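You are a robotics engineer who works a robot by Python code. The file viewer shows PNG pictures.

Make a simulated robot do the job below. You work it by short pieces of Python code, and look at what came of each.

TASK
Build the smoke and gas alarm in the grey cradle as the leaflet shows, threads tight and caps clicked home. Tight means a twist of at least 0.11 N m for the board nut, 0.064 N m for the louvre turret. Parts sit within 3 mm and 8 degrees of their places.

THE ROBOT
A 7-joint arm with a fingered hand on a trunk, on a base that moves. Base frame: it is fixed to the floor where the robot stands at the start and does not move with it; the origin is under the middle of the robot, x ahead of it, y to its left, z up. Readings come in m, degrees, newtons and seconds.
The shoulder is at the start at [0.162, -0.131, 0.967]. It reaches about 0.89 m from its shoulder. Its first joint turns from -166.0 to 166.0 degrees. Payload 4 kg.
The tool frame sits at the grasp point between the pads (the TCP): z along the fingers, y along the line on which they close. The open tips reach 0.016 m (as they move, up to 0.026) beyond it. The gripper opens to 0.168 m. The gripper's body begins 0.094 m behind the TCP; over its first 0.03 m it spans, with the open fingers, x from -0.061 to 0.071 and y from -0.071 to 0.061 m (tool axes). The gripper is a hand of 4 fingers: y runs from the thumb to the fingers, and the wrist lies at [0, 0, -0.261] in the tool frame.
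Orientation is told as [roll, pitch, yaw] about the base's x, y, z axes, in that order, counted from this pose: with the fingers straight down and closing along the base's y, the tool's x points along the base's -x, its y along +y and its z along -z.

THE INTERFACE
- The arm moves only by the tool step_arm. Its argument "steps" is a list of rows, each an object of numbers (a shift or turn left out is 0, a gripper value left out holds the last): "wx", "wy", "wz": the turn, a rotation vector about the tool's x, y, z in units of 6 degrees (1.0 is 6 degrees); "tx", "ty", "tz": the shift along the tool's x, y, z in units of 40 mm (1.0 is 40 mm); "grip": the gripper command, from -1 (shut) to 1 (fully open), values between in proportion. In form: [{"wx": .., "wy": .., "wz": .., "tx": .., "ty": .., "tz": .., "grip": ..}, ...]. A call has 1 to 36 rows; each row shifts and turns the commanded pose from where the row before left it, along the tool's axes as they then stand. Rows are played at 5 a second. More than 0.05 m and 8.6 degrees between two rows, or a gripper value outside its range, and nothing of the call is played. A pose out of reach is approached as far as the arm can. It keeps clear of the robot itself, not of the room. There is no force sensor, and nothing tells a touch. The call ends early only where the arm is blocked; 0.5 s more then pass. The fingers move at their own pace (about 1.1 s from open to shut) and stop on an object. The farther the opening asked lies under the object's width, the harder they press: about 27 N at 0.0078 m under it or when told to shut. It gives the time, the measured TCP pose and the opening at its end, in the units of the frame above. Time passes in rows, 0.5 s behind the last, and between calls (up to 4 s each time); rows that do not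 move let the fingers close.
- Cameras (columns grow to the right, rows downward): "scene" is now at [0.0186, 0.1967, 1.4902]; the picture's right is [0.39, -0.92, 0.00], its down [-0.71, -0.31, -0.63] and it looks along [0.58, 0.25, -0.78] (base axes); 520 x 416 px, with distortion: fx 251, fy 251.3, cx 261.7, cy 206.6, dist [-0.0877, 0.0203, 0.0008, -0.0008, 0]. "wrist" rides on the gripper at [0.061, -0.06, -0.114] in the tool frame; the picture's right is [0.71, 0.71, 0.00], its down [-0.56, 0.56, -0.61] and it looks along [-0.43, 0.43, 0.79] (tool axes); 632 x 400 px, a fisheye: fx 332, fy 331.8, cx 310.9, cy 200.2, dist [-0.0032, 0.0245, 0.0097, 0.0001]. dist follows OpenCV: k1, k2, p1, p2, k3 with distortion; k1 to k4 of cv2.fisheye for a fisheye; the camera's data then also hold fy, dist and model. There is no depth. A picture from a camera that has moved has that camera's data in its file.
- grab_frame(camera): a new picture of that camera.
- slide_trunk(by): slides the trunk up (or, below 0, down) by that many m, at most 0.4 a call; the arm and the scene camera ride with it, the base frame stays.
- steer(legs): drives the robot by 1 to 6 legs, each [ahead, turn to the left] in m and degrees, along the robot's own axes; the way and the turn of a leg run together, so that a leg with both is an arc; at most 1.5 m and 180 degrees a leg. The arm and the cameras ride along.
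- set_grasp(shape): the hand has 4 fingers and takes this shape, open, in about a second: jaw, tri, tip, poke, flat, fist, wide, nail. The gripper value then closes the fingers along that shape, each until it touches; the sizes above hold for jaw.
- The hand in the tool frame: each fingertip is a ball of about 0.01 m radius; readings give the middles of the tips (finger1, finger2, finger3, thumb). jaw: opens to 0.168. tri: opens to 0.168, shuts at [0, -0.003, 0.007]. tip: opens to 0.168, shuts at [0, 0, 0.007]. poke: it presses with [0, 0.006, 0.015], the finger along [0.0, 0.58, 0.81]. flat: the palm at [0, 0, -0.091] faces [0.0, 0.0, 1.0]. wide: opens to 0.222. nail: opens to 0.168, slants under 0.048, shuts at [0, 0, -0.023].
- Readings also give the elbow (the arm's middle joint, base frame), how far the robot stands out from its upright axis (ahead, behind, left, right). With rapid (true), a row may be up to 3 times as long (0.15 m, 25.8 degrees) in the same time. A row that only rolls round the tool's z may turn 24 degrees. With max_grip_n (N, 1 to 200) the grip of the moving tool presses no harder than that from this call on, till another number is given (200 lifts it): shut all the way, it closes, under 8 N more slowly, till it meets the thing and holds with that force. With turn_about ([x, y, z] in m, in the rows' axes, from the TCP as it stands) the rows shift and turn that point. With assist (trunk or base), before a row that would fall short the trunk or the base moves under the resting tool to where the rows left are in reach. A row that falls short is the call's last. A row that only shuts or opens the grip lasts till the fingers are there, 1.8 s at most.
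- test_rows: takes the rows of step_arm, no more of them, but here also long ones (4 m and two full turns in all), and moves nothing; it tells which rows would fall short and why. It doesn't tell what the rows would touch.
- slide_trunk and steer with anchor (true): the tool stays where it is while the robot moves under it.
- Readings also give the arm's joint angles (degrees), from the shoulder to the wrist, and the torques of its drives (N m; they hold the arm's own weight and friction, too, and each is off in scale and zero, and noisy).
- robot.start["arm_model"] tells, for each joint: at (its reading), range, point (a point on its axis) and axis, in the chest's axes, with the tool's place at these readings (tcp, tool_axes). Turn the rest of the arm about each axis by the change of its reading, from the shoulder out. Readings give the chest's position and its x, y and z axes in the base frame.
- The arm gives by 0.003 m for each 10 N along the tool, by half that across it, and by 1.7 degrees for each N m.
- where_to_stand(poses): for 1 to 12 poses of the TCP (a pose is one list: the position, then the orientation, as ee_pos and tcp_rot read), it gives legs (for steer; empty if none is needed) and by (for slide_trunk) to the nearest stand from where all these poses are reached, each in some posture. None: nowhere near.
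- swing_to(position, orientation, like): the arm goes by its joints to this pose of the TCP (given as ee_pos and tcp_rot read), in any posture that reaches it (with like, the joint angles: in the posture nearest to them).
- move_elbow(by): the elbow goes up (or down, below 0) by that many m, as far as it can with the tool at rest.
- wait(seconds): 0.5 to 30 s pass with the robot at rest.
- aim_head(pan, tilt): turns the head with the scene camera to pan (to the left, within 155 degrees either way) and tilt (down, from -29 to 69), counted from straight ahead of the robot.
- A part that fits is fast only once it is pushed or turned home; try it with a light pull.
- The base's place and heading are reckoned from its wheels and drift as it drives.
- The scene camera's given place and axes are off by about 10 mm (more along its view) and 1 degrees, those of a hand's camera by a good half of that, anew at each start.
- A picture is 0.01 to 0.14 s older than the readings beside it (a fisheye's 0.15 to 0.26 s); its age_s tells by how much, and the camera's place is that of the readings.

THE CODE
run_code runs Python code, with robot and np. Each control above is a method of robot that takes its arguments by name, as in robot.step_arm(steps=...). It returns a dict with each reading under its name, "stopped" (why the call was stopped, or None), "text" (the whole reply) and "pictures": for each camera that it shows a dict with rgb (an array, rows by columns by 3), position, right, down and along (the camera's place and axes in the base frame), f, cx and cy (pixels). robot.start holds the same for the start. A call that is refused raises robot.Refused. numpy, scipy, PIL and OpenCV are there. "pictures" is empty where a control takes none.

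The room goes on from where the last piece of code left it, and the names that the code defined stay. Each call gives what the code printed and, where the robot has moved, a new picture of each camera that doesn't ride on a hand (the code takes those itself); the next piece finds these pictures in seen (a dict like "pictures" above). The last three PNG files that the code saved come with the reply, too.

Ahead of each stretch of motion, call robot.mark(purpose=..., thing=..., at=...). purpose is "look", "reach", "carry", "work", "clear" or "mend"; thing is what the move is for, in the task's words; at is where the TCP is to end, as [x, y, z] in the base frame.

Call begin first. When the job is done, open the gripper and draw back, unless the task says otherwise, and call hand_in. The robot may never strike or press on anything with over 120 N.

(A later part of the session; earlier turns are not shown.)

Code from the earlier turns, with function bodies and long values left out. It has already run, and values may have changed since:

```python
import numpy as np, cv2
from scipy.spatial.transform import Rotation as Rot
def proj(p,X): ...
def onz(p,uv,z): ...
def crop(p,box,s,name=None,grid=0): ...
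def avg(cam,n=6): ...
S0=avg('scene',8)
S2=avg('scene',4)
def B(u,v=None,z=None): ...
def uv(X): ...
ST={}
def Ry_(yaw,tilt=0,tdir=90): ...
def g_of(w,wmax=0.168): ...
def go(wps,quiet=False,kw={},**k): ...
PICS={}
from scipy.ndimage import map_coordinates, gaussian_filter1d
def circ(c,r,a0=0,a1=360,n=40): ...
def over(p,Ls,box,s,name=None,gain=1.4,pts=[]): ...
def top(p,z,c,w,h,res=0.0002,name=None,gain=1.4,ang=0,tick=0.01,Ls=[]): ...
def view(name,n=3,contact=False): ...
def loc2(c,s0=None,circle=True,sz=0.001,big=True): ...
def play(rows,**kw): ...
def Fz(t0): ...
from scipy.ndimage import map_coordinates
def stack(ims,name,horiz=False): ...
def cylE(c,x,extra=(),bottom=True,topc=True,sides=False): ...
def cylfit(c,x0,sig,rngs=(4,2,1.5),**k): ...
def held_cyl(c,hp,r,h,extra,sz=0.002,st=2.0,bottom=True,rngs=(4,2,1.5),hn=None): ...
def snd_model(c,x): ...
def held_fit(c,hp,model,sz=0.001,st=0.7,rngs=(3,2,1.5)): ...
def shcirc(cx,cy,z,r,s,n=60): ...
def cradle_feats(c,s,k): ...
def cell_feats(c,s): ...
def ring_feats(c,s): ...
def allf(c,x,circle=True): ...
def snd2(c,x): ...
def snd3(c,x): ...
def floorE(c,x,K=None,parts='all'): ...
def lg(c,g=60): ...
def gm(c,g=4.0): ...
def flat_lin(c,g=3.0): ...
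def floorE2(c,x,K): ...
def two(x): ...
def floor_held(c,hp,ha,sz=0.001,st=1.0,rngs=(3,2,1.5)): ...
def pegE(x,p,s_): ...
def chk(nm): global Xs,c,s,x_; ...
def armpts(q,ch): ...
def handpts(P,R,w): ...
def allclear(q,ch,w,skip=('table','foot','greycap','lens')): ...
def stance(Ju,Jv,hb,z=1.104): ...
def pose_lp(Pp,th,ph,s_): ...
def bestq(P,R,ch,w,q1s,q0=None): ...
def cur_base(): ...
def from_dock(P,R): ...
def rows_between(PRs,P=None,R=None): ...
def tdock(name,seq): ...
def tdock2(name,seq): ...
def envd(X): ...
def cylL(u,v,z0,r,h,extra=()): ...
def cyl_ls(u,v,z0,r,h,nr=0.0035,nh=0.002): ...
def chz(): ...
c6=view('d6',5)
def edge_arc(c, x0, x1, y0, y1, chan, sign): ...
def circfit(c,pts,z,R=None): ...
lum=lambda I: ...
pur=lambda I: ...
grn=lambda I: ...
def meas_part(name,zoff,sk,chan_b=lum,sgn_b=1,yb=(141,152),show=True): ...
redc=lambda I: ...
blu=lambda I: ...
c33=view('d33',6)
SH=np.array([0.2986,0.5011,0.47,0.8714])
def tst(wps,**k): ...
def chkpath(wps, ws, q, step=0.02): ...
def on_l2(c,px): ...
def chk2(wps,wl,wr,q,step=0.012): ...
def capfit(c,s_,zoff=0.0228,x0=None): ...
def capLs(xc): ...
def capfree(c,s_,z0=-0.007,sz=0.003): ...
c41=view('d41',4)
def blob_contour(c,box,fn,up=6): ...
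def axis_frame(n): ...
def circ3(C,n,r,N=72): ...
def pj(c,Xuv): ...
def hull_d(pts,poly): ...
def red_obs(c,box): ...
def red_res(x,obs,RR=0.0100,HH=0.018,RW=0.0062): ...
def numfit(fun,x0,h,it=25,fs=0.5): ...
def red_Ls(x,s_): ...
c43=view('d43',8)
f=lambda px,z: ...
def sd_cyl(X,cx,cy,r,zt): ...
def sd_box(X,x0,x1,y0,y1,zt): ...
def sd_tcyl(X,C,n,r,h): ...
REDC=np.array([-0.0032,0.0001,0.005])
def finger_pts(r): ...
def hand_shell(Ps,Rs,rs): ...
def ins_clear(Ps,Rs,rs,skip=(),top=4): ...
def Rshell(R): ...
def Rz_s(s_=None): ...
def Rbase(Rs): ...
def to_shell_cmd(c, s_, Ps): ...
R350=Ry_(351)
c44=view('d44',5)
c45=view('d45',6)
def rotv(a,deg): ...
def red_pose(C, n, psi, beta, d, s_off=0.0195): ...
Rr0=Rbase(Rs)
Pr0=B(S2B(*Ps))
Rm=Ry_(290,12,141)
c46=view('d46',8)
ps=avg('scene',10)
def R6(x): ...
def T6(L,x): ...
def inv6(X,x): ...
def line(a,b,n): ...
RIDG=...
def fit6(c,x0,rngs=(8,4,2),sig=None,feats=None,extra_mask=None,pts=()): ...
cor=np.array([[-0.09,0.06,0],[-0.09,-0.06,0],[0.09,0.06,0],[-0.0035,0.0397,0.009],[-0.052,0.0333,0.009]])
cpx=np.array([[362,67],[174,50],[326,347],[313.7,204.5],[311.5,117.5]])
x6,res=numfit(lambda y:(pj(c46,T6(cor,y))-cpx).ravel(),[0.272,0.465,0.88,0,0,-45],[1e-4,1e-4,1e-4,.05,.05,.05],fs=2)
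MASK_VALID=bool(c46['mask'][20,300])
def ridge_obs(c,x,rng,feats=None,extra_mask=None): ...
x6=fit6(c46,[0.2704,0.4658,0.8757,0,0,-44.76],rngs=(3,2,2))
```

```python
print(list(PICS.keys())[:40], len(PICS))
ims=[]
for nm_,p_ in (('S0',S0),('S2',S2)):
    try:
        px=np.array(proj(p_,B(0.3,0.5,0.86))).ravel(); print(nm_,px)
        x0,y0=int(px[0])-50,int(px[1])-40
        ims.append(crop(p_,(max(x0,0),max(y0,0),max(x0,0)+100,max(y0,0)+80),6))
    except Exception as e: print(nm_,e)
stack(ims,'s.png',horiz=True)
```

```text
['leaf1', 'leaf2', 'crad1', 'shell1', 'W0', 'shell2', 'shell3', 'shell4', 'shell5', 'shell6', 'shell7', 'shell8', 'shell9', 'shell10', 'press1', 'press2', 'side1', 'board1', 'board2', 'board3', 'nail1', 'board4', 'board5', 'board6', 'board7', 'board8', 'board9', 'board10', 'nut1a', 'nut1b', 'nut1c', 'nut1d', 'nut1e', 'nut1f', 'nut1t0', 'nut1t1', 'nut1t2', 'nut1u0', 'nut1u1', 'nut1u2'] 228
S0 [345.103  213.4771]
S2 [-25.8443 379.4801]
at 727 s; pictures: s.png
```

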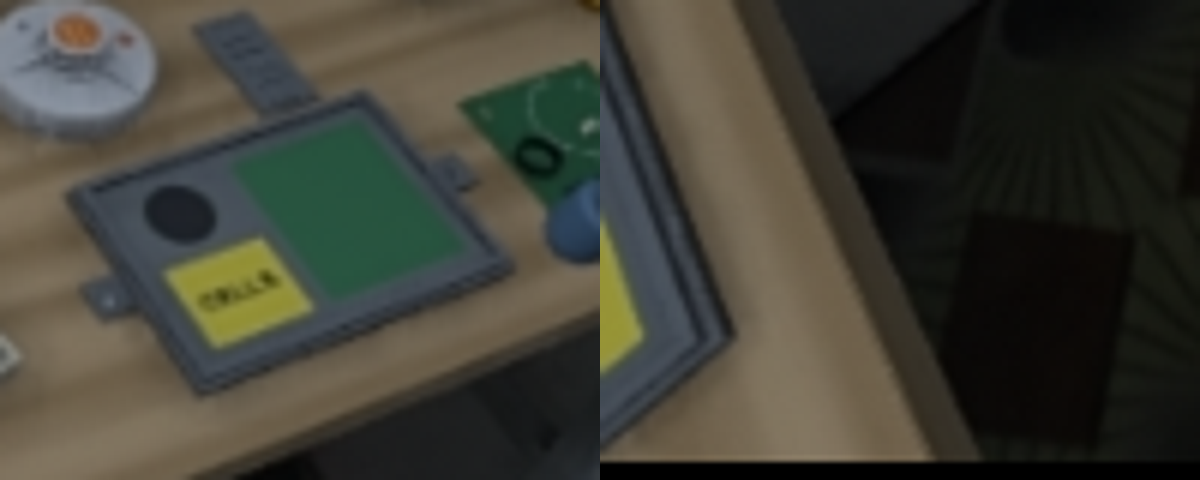

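```python
capB=T6([[-0.052,0.0335,0.009]],x6)[0]
yaw0=351+x6[5]-0.3
Rg0=Ry_(yaw0)
Pg0=B(capB[0],capB[1],capB[2]+0.0115)
robot.mark(purpose="mend",thing="shell",at=list(map(float,Pg0)))
wps=[dict(P=B(0.28,0.515,0.945),R=Ry_(262,17,141),g=g_of(0.048)),dict(P=Pg0+np.array([0,0,0.035]),R=Rg0),dict(P=Pg0+np.array([0,0,0.016]),R=Rg0)]
print(tst(wps))
go(wps,step=0.025,astep=8,blend=0.01,kw=dict(settle=2,max_grip_n=200))
t0=np.array(ST['r']['joint torques'])
c47=view('d47',6); x47=fit6(c47,x6,rngs=(4,2,2))
print('TCP in shell',inv6(uv(c47['tP']),x47),np.round(c47['tips'],4))
over(c47,[T6(F,x47) for F in RIDG]+[T6(circ(np.array([-0.052,0.0335,0.009]),0.0212),x47)],(0,0,632,400),2,'w2.png',gain=1.4)
```

```text
(11, 'every row is in reach\nfingertips at the last pose, as now bent (base frame): [[0.537, 0.216, 0.905], [0.579, 0.21, 0.906], [0.573, 0.168, 0.905], [0.531, 0.174, 0.905]]')
t 729.6 uvz [0.2572 0.5275 0.9134] rot [0.1, -0.1, -53.9] w 0.0472 jaw stop None
  q [-0.1, 120.2, -1.7, 141.7, -0.3, 39.9, -93.1] tq [0.32, 0.11, -7.33, -4.38, 0.04, 0.05, 0.03] chestz 1.1077 base [0.0957 0.3656] 62.7
  err uvz mm [ 0.2  0.7 -0.1] deg [ 0.08 -0.11  0.01]
fit6 [0.2706 0.4649 0.8781] [  0.07   0.13 -44.45] n 76 med 0.21
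TCP in shell [-0.0536  0.0353  0.0355] [[ 0.0337  0.0003  0.0073]
 [ 0.0005  0.0327  0.0068]
 [-0.0326  0.0001  0.0078]
 [-0.0002 -0.0334  0.0064]]
at 730 s; pictures: scene, w2.png
```

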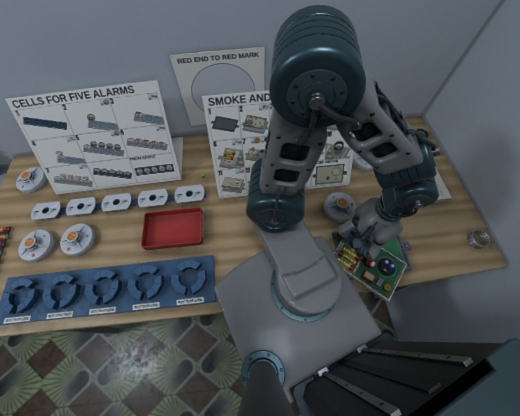

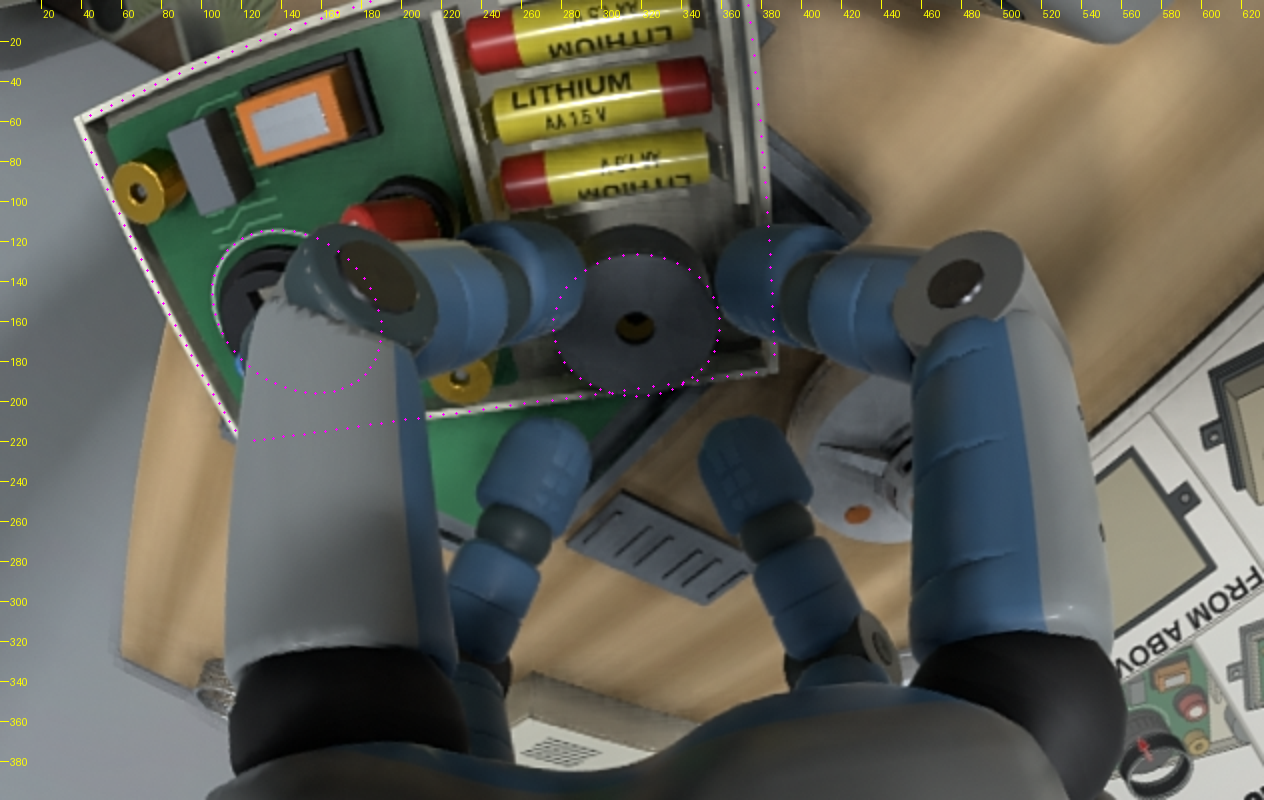

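```python
tgt=B(T6([[-0.052,0.0335,0.0198]],x47)[0]); Pc=ST['cP']+(tgt-c47['tP'])
go([dict(P=Pc,R=Rg0)],step=0.007,kw=dict(settle=1)); print(Fz(t0))
r=play([dict(grip=-1)]*4,max_grip_n=10)
go([dict(P=Pc+np.array([0,0,0.004]),R=Rg0)],step=0.002,kw=dict(settle=1)); print(Fz(t0),np.round(ST['r']['fingertips'],4).tolist())
r=play([dict(grip=-1)]*2,max_grip_n=200); print(Fz(t0))
c48=view('d48',5,contact=True); x48=fit6(c48,x47,rngs=(4,2,2))
print('TCP in shell',inv6(uv(c48['tP']),x48),np.round(c48['tips'],4))
over(c48,[T6(F,x48) for F in RIDG]+[T6(circ(np.array([-0.052,0.0335,0.009]),0.0212),x48)],(0,0,632,400),2,'w2.png',gain=1.4)
```

```text
t 730.7 uvz [0.2562 0.5243 0.8963] rot [0.1, 0.0, -53.9] w 0.0472 jaw stop None
  q [0.3, 120.5, 1.1, 142.9, -0.3, 36.0, -93.8] tq [0.6, 0.13, -7.03, -4.28, 0.17, -0.03, -0.04] chestz 1.1077 base [0.0957 0.3656] 62.7
  err uvz mm [-0.7 -0.1 -1.5] deg [ 0.1  -0.02  0.01]
[-0.3  0.5  1.5]
t 732.1 q7 -93.7 P [0.256  0.526  0.8968] err [-0.9  1.6 -1. ] tq [-0.04, -0.24, -6.7, -3.38, -0.11, 0.08, -0.02] tips [[26, 0, 6], [0, 26, 6], [-25, -1, 6], [0, -25, 6]]
t 733.4 uvz [0.257  0.5264 0.9   ] rot [0.2, -0.1, -54.0] w 0.0304 jaw stop None
  q [0.2, 120.4, 0.4, 142.6, -0.3, 36.9, -93.6] tq [0.27, -0.23, -7.25, -3.62, -0.27, 0.02, -0.08] chestz 1.1077 base [0.0957 0.3656] 62.7
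  err uvz mm [ 0.   2.  -1.8] deg [ 0.18 -0.13 -0.09]
[-0.1 -1.1  2.2] [[0.0195, 0.0003, 0.0054], [0.0003, 0.0205, 0.0051], [-0.0218, -0.0006, 0.0046], [0.0, -0.0194, 0.0053]]
t 734.4 q7 -93.6 P [0.257  0.5264 0.9   ] err [ 0.   2.  -1.8] tq [0.19, -0.17, -7.09, -3.79, -0.3, 0.13, -0.08] tips [[20, 0, 5], [0, 20, 5], [-21, 0, 4], [0, -19, 5]]
[ 0.1 -1.2  1.5]
fit6 [0.2695 0.4668 0.876 ] [  0.42  -0.75 -44.18] n 82 med 0.21
TCP in shell [-0.0504  0.0329  0.0248] [[ 0.0195  0.0003  0.0054]
 [ 0.0003  0.0205  0.0051]
 [-0.0208  0.0002  0.0039]
 [ 0.     -0.0194  0.0053]]
at 734 s; pictures: scene, w2.png
```

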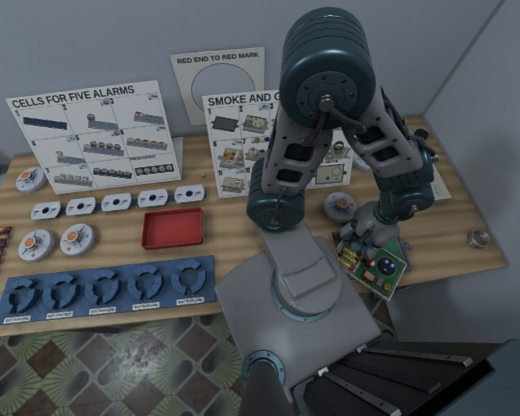

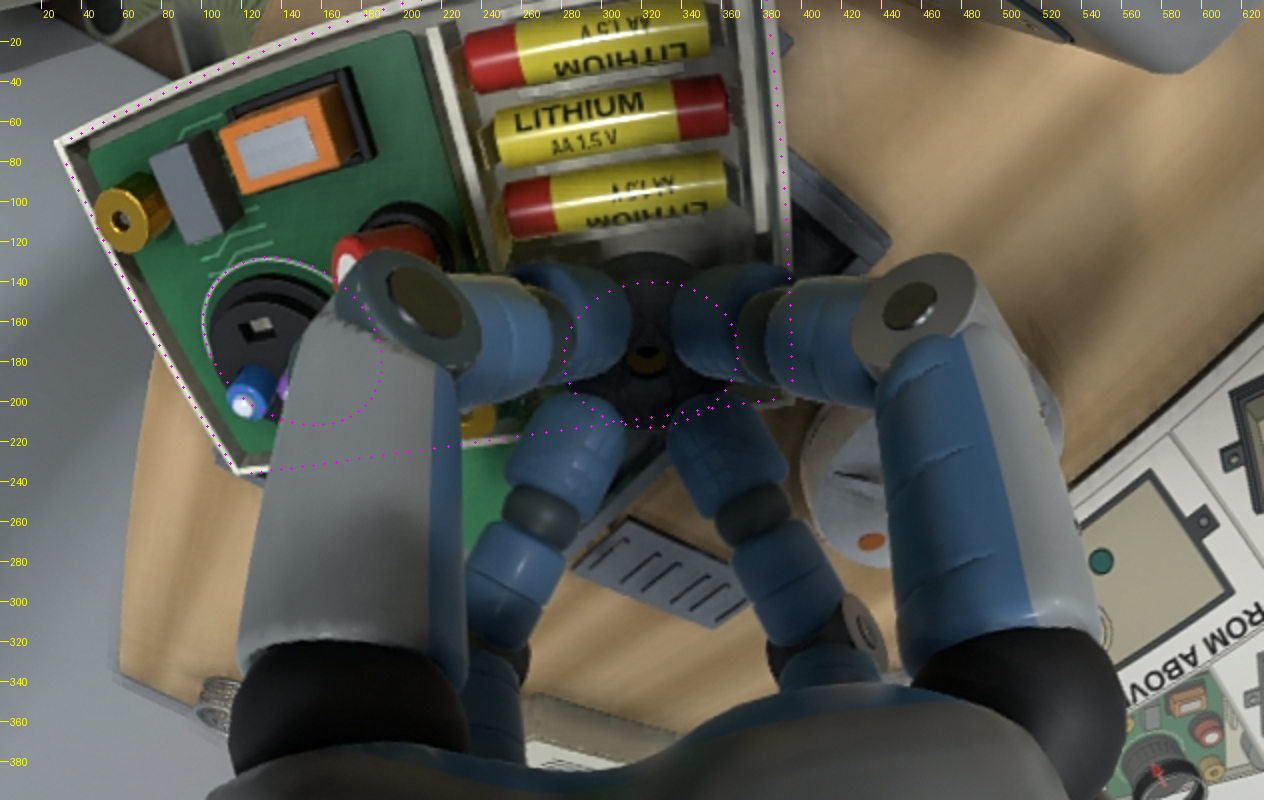

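```python
go([dict(P=ST['cP']+B(0.0015,0,0.007),R=Rg0)],step=0.0025,kw=dict(settle=2)); print(Fz(t0))
c49=view('d49',5); x49=fit6(c49,x48+np.array([0,0,0.004,0,0,0]),rngs=(8,4,2))
print('TCP in shell',inv6(uv(c49['tP']),x49),np.round(c49['tips'],4))
BOT=np.array([[-.09,-.06,-.0125],[-.09,.06,-.0125],[.09,.06,-.0125],[.09,-.06,-.0125]])
print(np.round(T6(BOT,x49),4))
over(c49,[T6(F,x49) for F in RIDG]+[T6(circ(np.array([-0.052,0.0335,0.009]),0.0212),x49)],(0,0,632,400),2,'w2.png',gain=1.4)
```

```text
t 736.2 uvz [0.2575 0.5271 0.9063] rot [0.2, 0.0, -54.0] w 0.0304 jaw stop None
  q [0.3, 120.3, -0.6, 141.8, -0.2, 38.9, -93.6] tq [0.68, -0.17, -7.69, -4.87, 0.15, -0.01, -0.02] chestz 1.1077 base [0.0957 0.3656] 62.7
  err uvz mm [-1.   2.7 -2.5] deg [ 0.2  -0.03 -0.09]
[-0.2  0.4 -1.5]
fit6 [0.2721 0.4669 0.8844] [  0.14   0.09 -43.82] n 84 med 0.31
TCP in shell [-0.051   0.0328  0.0238] [[ 0.0198  0.0007  0.0035]
 [ 0.0003  0.0205  0.0051]
 [-0.0208  0.0002  0.0039]
 [ 0.     -0.0194  0.0053]]
[[0.1656 0.4859 0.8719]
 [0.2487 0.5725 0.8722]
 [0.3786 0.4479 0.8719]
 [0.2955 0.3613 0.8716]]
at 736 s; pictures: scene, w2.png
```

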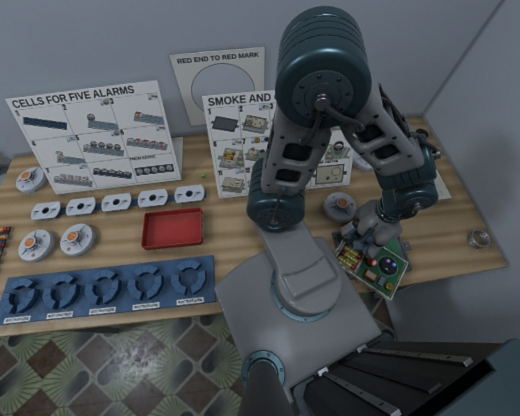

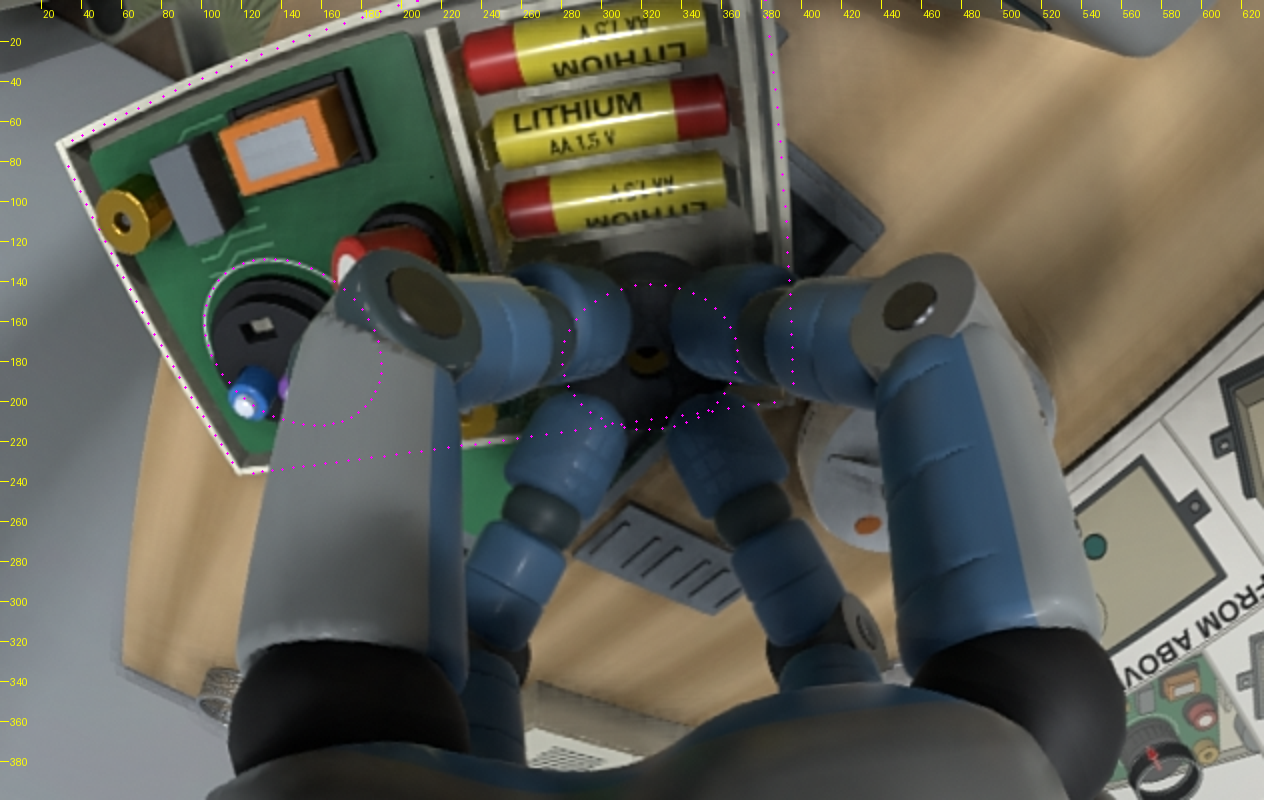

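```python
def hand_for(c,xnow,xt):
    # commanded pose that takes the held shell from pose xnow (seen in c) to xt
    Q=R6(xt)@R6(xnow).T
    Pt_=xt[:3]+Q@(uv(c['tP'])-xnow[:3])
    Qb=np.array([B(Q@uv(e_)) for e_ in np.eye(3)]).T
    return ST['cP']+(B(Pt_)-c['tP']),Qb@ST['cR']
xt=np.array([0.2985,0.501,0.8815,x49[3],x49[4],0.3])
Pt_,Rt_=hand_for(c49,x49,xt); print(uv(Pt_))
Pmid=ST['cP']+(Pt_-ST['cP'])*0.1; Pmid[2]=ST['cP'][2]
go([dict(P=Pmid,R=Ry_(yaw0+14)),dict(P=Pt_,R=Rt_)],step=0.004,astep=4,blend=0.002,kw=dict(settle=2)); print(Fz(t0))
c50=view('d50',6); x50=fit6(c50,xt,rngs=(6,3,2))
print('TCP in shell',inv6(uv(c50['tP']),x50)); print(np.round(T6(BOT,x50),4))
CRI=[line((0.2078,0.4402,0.8645),(0.3892,0.4402,0.8645),30),line((0.2078,0.5618,0.8645),(0.3892,0.5618,0.8645),30),line((0.2078,0.4402,0.8645),(0.2078,0.5618,0.8645),30),line((0.3892,0.4402,0.8645),(0.3892,0.5618,0.8645),30)]
over(c50,[T6(F,x50) for F in RIDG],(0,0,632,400),2,'w2.png',gain=1.4)
a=over(c44,[],(360,0,480,130),5,gain=2); b=over(c50,[],(360,0,480,130),5,gain=2); stack([a,b],'w3.png',horiz=True)
```

```text
[0.2478 0.5321 0.9059]
t 739.4 uvz [0.248  0.5345 0.905 ] rot [0.0, 0.2, -10.1] w 0.0306 jaw stop None
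  q [-8.7, 124.2, 1.9, 139.6, 0.2, 38.6, -132.6] tq [0.36, -0.31, -8.47, -4.82, 0.15, -0.12, -0.01] chestz 1.1077 base [0.0957 0.3656] 62.7
  err uvz mm [ 0.2  2.4 -0.9] deg [-0.11  0.16 -0.3 ]
[-0.4  0.3 -2.5]
fit6 [0.2984 0.5008 0.8805] [ 0.43 -0.68  0.55] n 82 med 0.04
TCP in shell [-0.05    0.0334  0.0256]
[[0.2091 0.44   0.8665]
 [0.208  0.56   0.8674]
 [0.3879 0.5617 0.8695]
 [0.3891 0.4417 0.8686]]
at 739 s; pictures: scene, w2.png, w3.png
```

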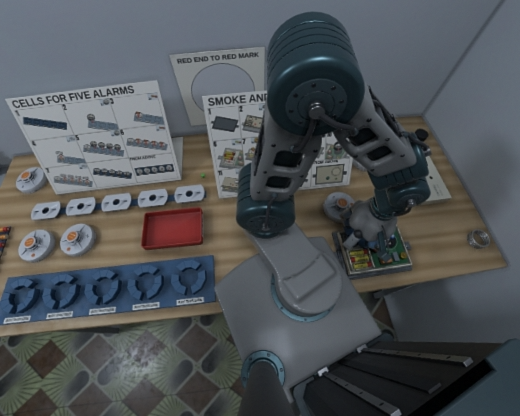

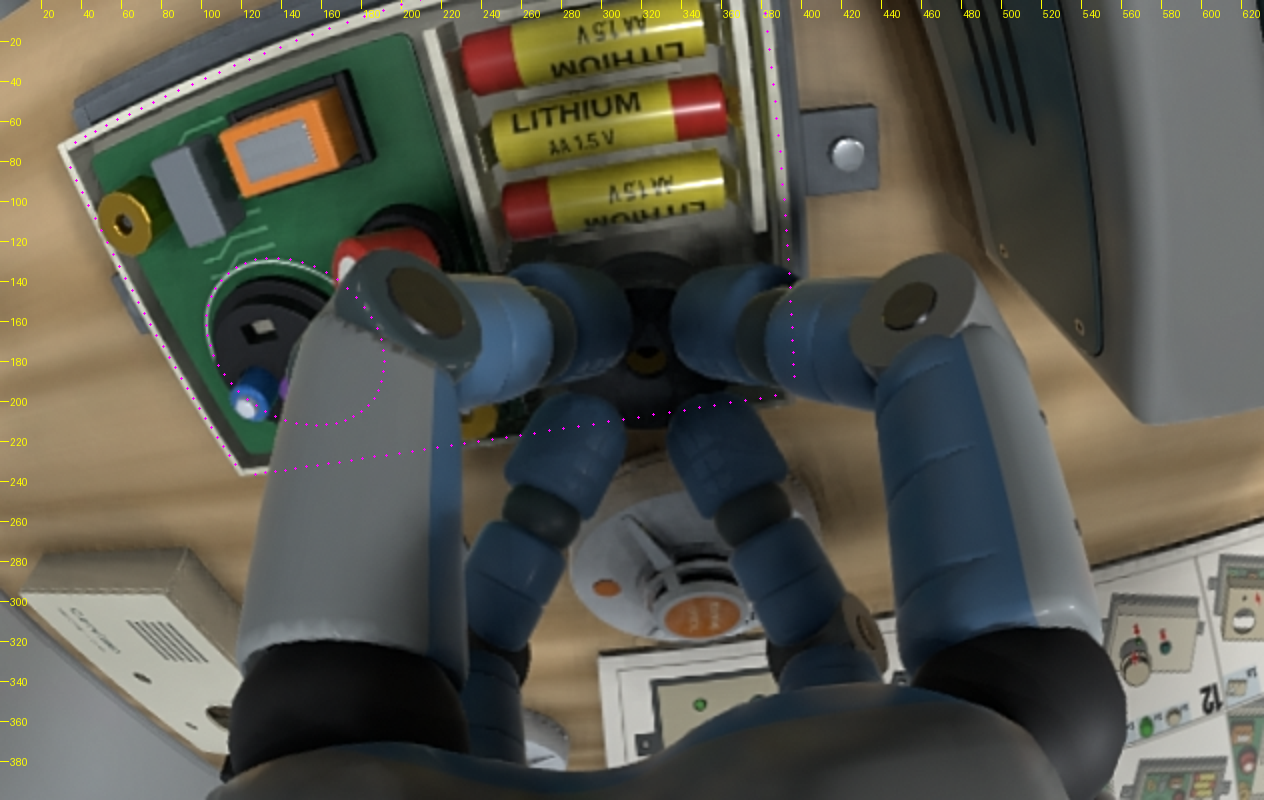

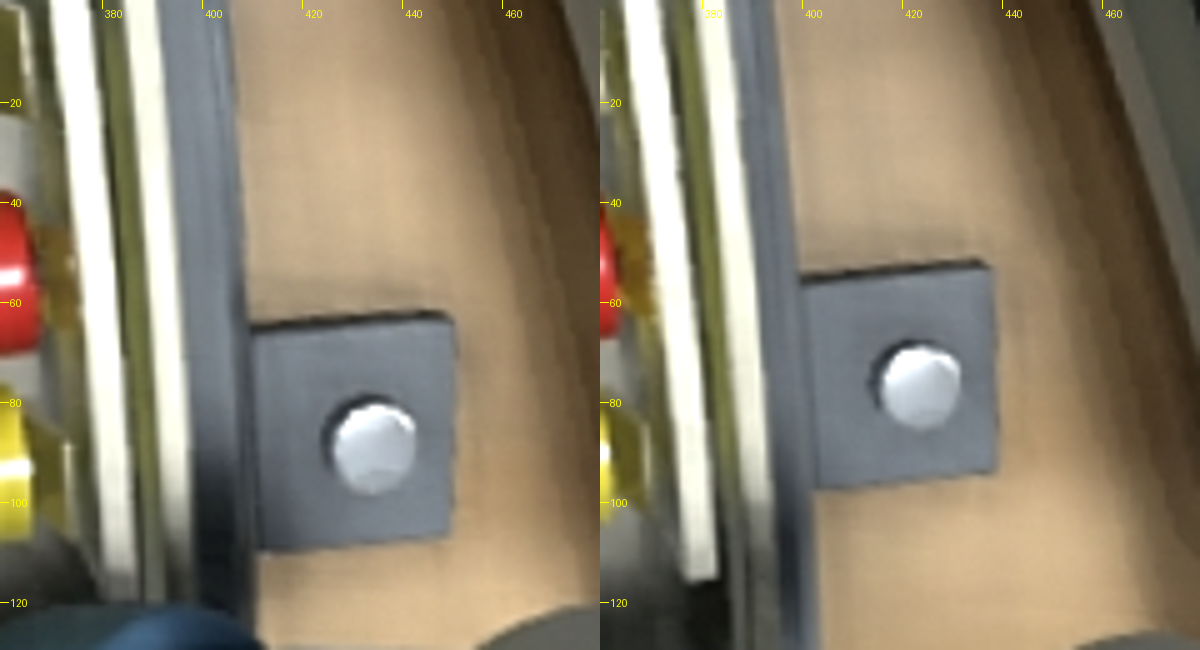

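```python
x44=fit6(c44,[SH[0],SH[1],SH[3],0,0,SH[2]],rngs=(4,2,2)); x45=fit6(c45,[SH[0],SH[1],SH[3],0,0,SH[2]],rngs=(4,2,2))
def bolt(c,px):
    k=blob_contour(c,(px[0]-13,px[1]-13,px[0]+13,px[1]+13),lambda I:I[...,1]-0.5*(np.percentile(I[...,1],92)+np.percentile(I[...,1],30)))
    (cx_,cy_),_,_=cv2.fitEllipse(k.astype(np.float32)); return uv(onz(c,(cx_,cy_),0.8585))
b44=bolt(c44,(434,89)); b50=bolt(c50,(423,77)); print(b44,b50)
print('shell rel bolt: seated',x44[:2]-b44[:2],'now',x50[:2]-b50[:2])
ims=[top(c_,0.8645,(0.375,0.45),0.07,0.06,res=0.00012) for c_ in (c45,c50)]
stack(ims,'w3.png',horiz=True)
```

```text
fit6 [0.2969 0.5008 0.8709] [ 0.5  -1.47  0.71] n 75 med 0.17
fit6 [0.2974 0.5007 0.8704] [ 0.62 -1.23  0.69] n 81 med 0.15
[0.1861 0.5001 0.8585] [0.1875 0.4991 0.8585]
shell rel bolt: seated [0.1108 0.0007] now [0.1109 0.0017]
at 739 s; pictures: w3.png
```

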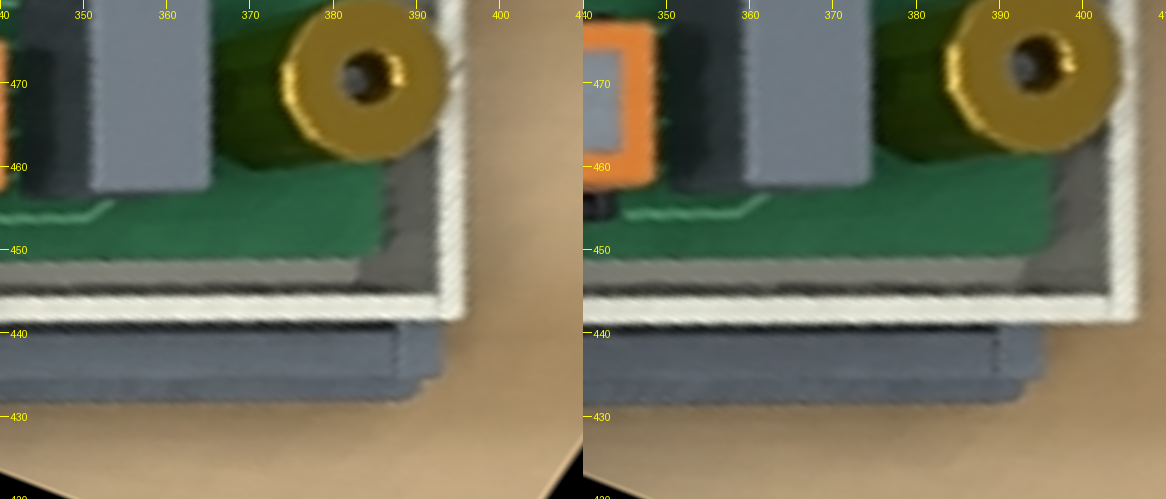

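```python
t1=np.array(ST['r']['joint torques'])
Rz2=Rot.from_euler('z',0.2,degrees=True).as_matrix()@ST['cR']
P0=ST['cP']+B(0,-0.0007,0)
go([dict(P=P0-np.array([0,0,0.0105]),R=Rz2)],step=0.0025,kw=dict(settle=2)); print(Fz(t1))
c51=view('d51',6,contact=True); x51=fit6(c51,x50-np.array([0,0,0.009,0,0,0]),rngs=(6,3,2))
print('TCP in shell',inv6(uv(c51['tP']),x51),np.round(c51['tips'],4))
b51=bolt(c51,(430,86)); print('rel bolt',x51[:2]-b51[:2])
ims=[top(c_,0.8645,(0.375,0.45),0.07,0.06,res=0.00012) for c_ in (c45,c51)]
stack(ims,'w3.png',horiz=True)
a=over(c45,[],(360,0,480,130),5,gain=2); b=over(c51,[],(360,0,480,130),5,gain=2); stack([a,b],'w2.png',horiz=True)
```

```text
t 741.3 uvz [0.247  0.5335 0.8973] rot [-0.4, -0.7, -9.6] w 0.0308 jaw stop None
  q [-9.0, 125.1, 3.0, 140.7, -0.2, 35.6, -133.4] tq [0.45, 0.1, -7.2, -4.3, 0.4, -0.38, -0.06] chestz 1.1077 base [0.0957 0.3656] 62.7
  err uvz mm [-0.8  2.1  1.9] deg [ 0.08 -0.8  -0.01]
[-1.   1.   5.5]
fit6 [0.2977 0.5012 0.8739] [ 0.61 -3.01  0.76] n 79 med 0.14
TCP in shell [-0.0493  0.0333  0.0256] [[ 0.0198  0.0007  0.0035]
 [ 0.0003  0.0205  0.0051]
 [-0.0208  0.0002  0.0039]
 [-0.0002 -0.0202  0.0043]]
rel bolt [0.1114 0.0007]
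at 741 s; pictures: scene, w3.png, w2.png
```

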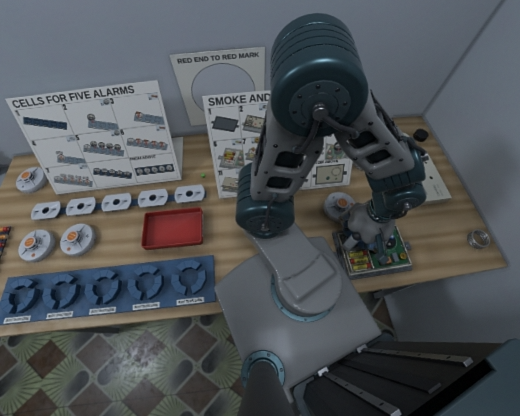

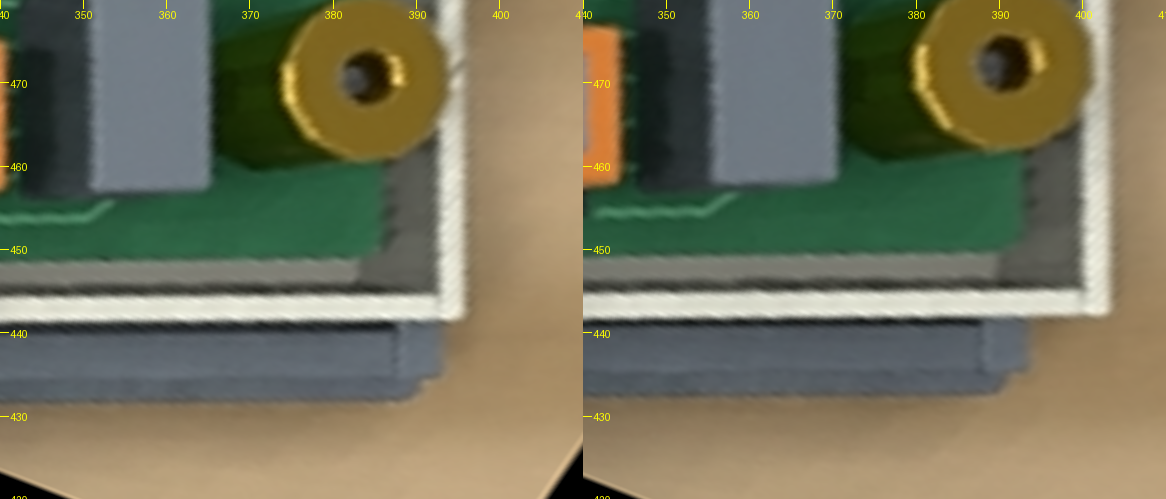

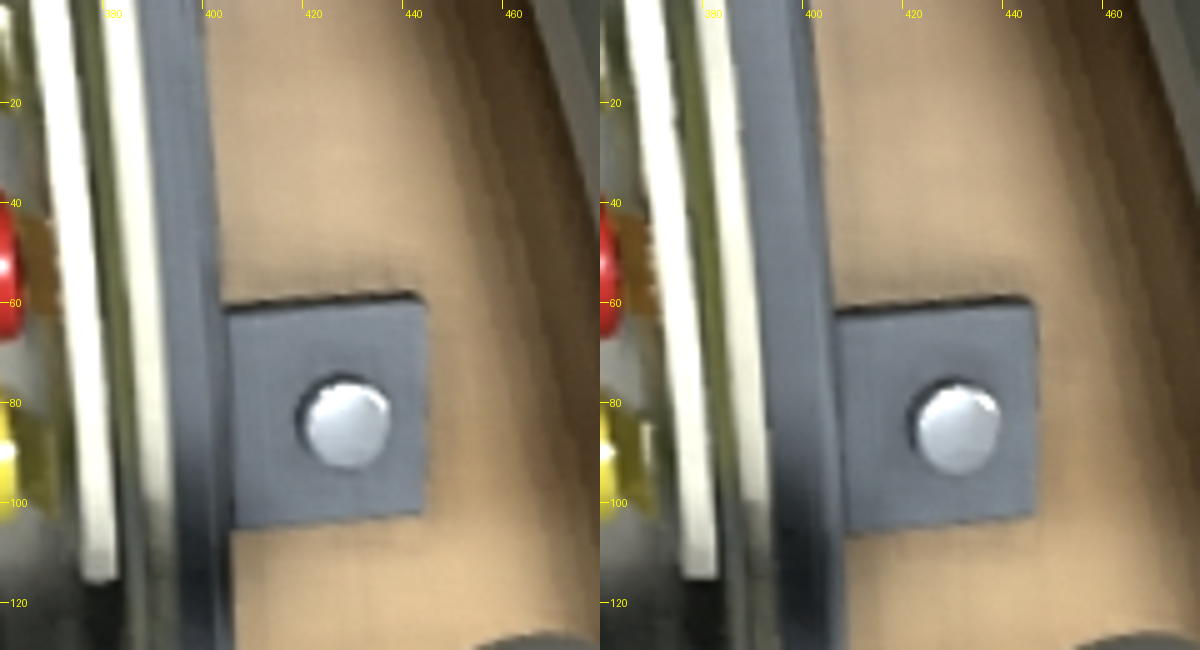

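```python
go([dict(P=ST['cP']+B(-0.0022,0,0.0),R=Rz2)],step=0.001,kw=dict(settle=2)); print(Fz(t1))
c52=view('d52',6,contact=True); x52=fit6(c52,(x51+x45)/2,rngs=(6,3,2))
print('TCP in shell',inv6(uv(c52['tP']),x52),np.round(c52['tips'],4))
b52=bolt(c52,(428,85)); print('rel bolt',x52[:2]-b52[:2])
ims=[top(c_,0.8645,(0.375,0.45),0.07,0.06,res=0.00012) for c_ in (c45,c52)]
stack(ims,'w3.png',horiz=True)
a=over(c45,[],(360,0,480,130),5,gain=2); b=over(c52,[],(360,0,480,130),5,gain=2); stack([a,b],'w2.png',horiz=True)
```

```text
t 742.6 uvz [0.2459 0.5332 0.8958] rot [-0.2, -0.2, -9.7] w 0.0308 jaw stop None
  q [-9.0, 124.8, 3.1, 140.7, 0.0, 35.8, -133.3] tq [-0.09, -0.11, -6.66, -2.94, 0.25, 0.3, -0.01] chestz 1.1077 base [0.0956 0.3656] 62.7
  err uvz mm [0.2 1.8 0.4] deg [-0.05 -0.28 -0.1 ]
[1.6 0.1 5.7]
fit6 [0.2971 0.501  0.8714] [ 0.4  -1.7   0.79] n 83 med 0.05
TCP in shell [-0.0498  0.0333  0.0256] [[ 0.0198  0.0007  0.0035]
 [ 0.0003  0.0205  0.0051]
 [-0.0208  0.0002  0.0039]
 [-0.0002 -0.0202  0.0043]]
rel bolt [0.1104 0.001 ]
at 743 s; pictures: scene, w3.png, w2.png
```

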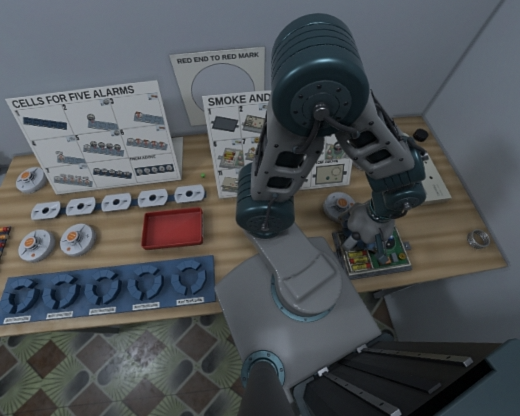

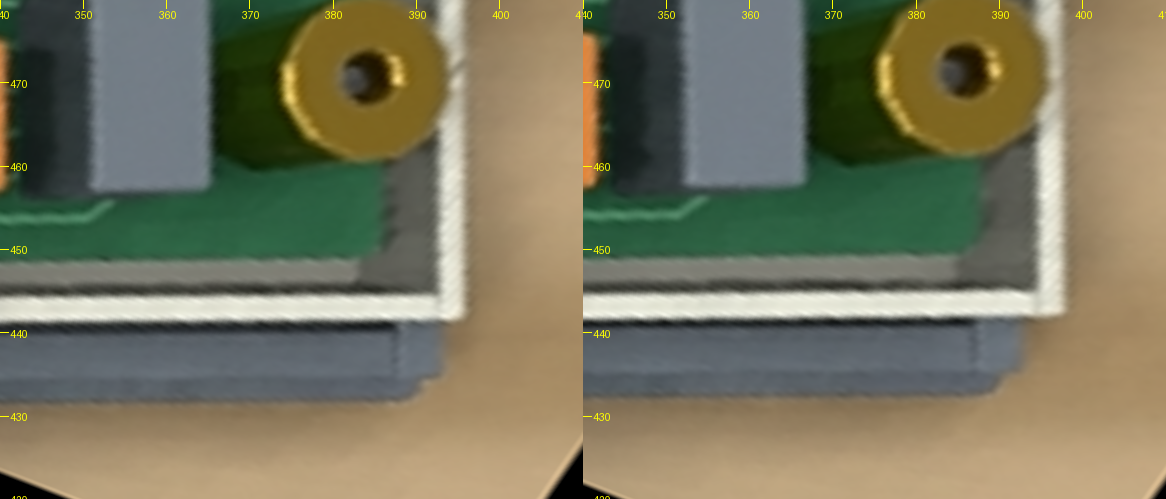

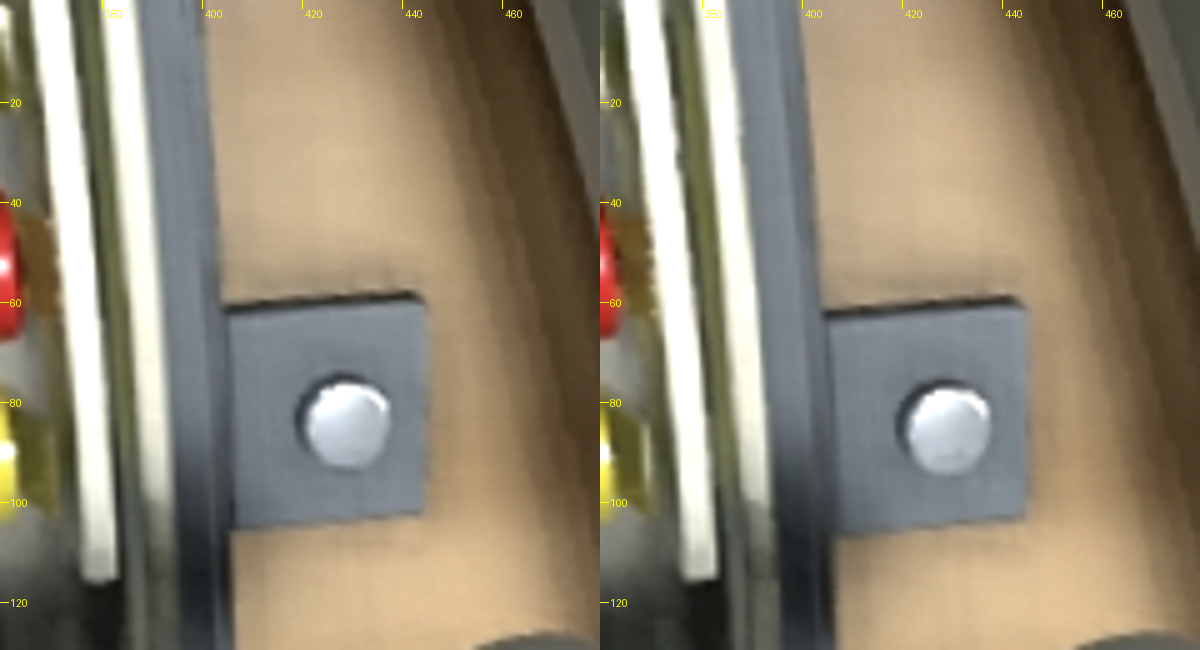

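```python
robot.mark(purpose="mend",thing="shell",at=list(map(float,ST['cP']+np.array([0,0,0.02]))))
go([dict(P=ST['cP']+B(0.0003,0,0.001),R=Rz2)],kw=dict(settle=0,max_grip_n=5),quiet=True)
r=play([dict(grip=float(g_of(w_))) for w_ in (0.02,0.03,0.04,0.046,0.046)],max_grip_n=200)
tips=np.array(ST['r']['fingertips']); print(np.round(tips,4),Fz(t1))
c53=view('d53',6); x53=fit6(c53,x45,rngs=(4,2,2)); s53=loc2(c53,SH)
ims=[top(c_,0.8645,(0.375,0.45),0.07,0.06,res=0.00012) for c_ in (c45,c53)]
stack(ims,'w3.png',horiz=True)
crop(c53,(0,0,632,400),2,'w.png',grid=20)
```

```text
err uvz mm [-0.2  1.4 -0.1] deg [-0.09 -0.56 -0.  ]
t 745.5 q7 -133.5 P [0.2459 0.5325 0.8943] err [-0.1  1.1 -2.1] tq [0.21, -0.07, -7.65, -3.92, 0.06, 0.0, -0.03] tips [[33, 0, 7], [0, 32, 7], [-32, 0, 6], [1, -33, 7]]
[[ 0.0334  0.0002  0.007 ]
 [-0.0001  0.032   0.0067]
 [-0.0324  0.0001  0.0057]
 [ 0.0009 -0.033   0.0072]] [ 0.5 -0.3  3.1]
fit6 [0.2975 0.5002 0.8719] [ 0.55 -1.65  0.66] n 70 med 0.09
fit [0.2988 0.5008 0.2888 0.8729] n 167 med 0.27 inl 0.93
at 746 s; pictures: scene, w3.png, w.png
```

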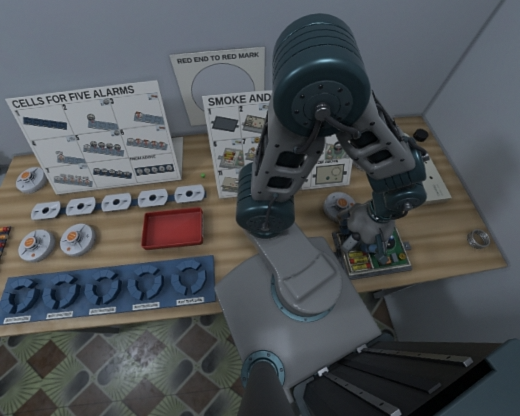

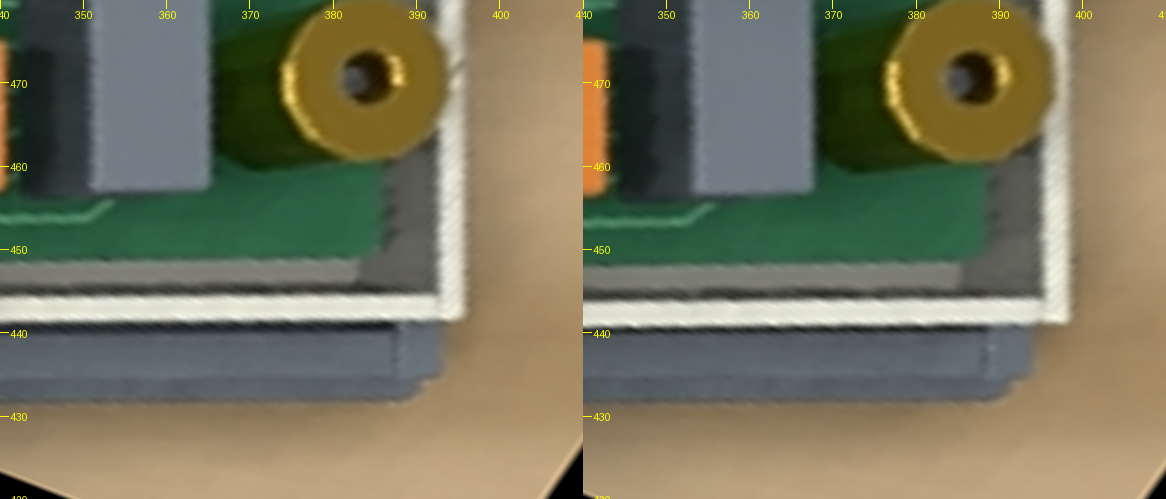

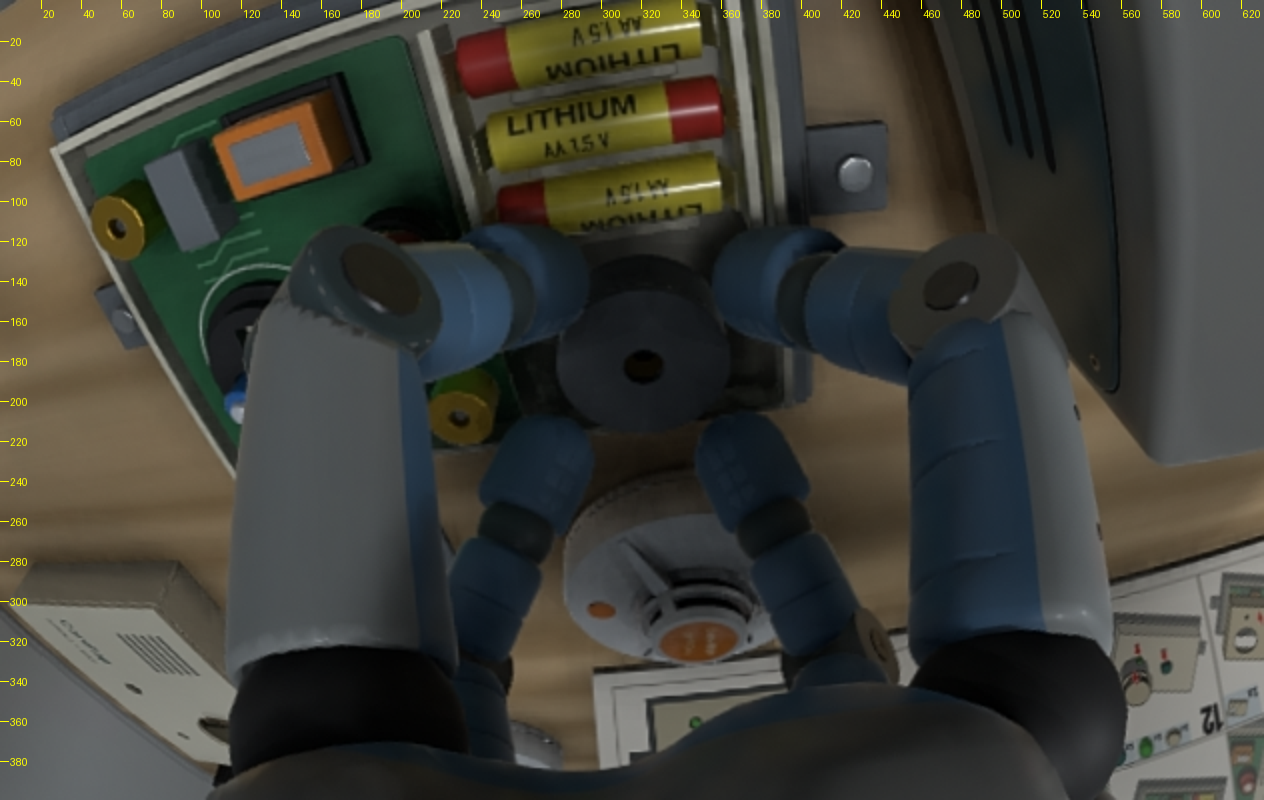

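```python
robot.mark(purpose="mend",thing="red sensor",at=list(map(float,Pr0)))
Pu=ST['P']+np.array([0,0,0.035])
wps=[dict(P=Pu,R=R350),dict(P=(Pu+Pr0)/2+np.array([0,0,0.03]),R=Rm,g=g_of(0.041)),dict(P=Pr0+np.array([0,0,0.035]),R=Rr0),dict(P=Pr0+np.array([0,0,0.02]),R=Rr0)]
go(wps,step=0.025,astep=8,blend=0.01,kw=dict(settle=2,max_grip_n=200))
t0=np.array(ST['r']['joint torques'])
c54=view('d54',8); s54=loc2(c54,SH); x54=fit6(c54,[SH[0],SH[1],SH[3],0,0,SH[2]],rngs=(4,2,2))
print(np.round(c54['tips'],4))
crop(c54,(0,0,632,400),2,'w.png',grid=20)
Ls,C,n=red_Ls(np.r_[REDC*1000,38.2,-33.1],s54)
over(c54,Ls+[shcirc(0.0005,-0.0022,0.004,0.013,s54)],(265,150,385,260),8,'w2.png',gain=1.8)
```

```text
t 750.0 uvz [0.293  0.502  0.9232] rot [-24.1, 24.4, -132.6] w 0.0419 jaw stop None
  q [36.2, 105.4, 19.3, 122.6, -11.2, 71.3, -31.7] tq [-0.14, -0.39, -10.32, -3.23, -0.17, 0.73, 0.0] chestz 1.1077 base [0.0957 0.3656] 62.7
  err uvz mm [-1.2  0.7 -0.8] deg [ 0.28 -0.04  0.04]
fit [0.2988 0.501  0.6864 0.8731] n 120 med 0.23 inl 0.88
fit6 [0.2978 0.5009 0.8739] [-0.12 -1.25  0.34] n 67 med 0.05
[[ 0.0312 -0.0003  0.007 ]
 [-0.0007  0.0294  0.0072]
 [-0.031  -0.0005  0.0067]
 [-0.0006 -0.0302  0.0065]]
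at 750 s; pictures: scene, w.png, w2.png
```

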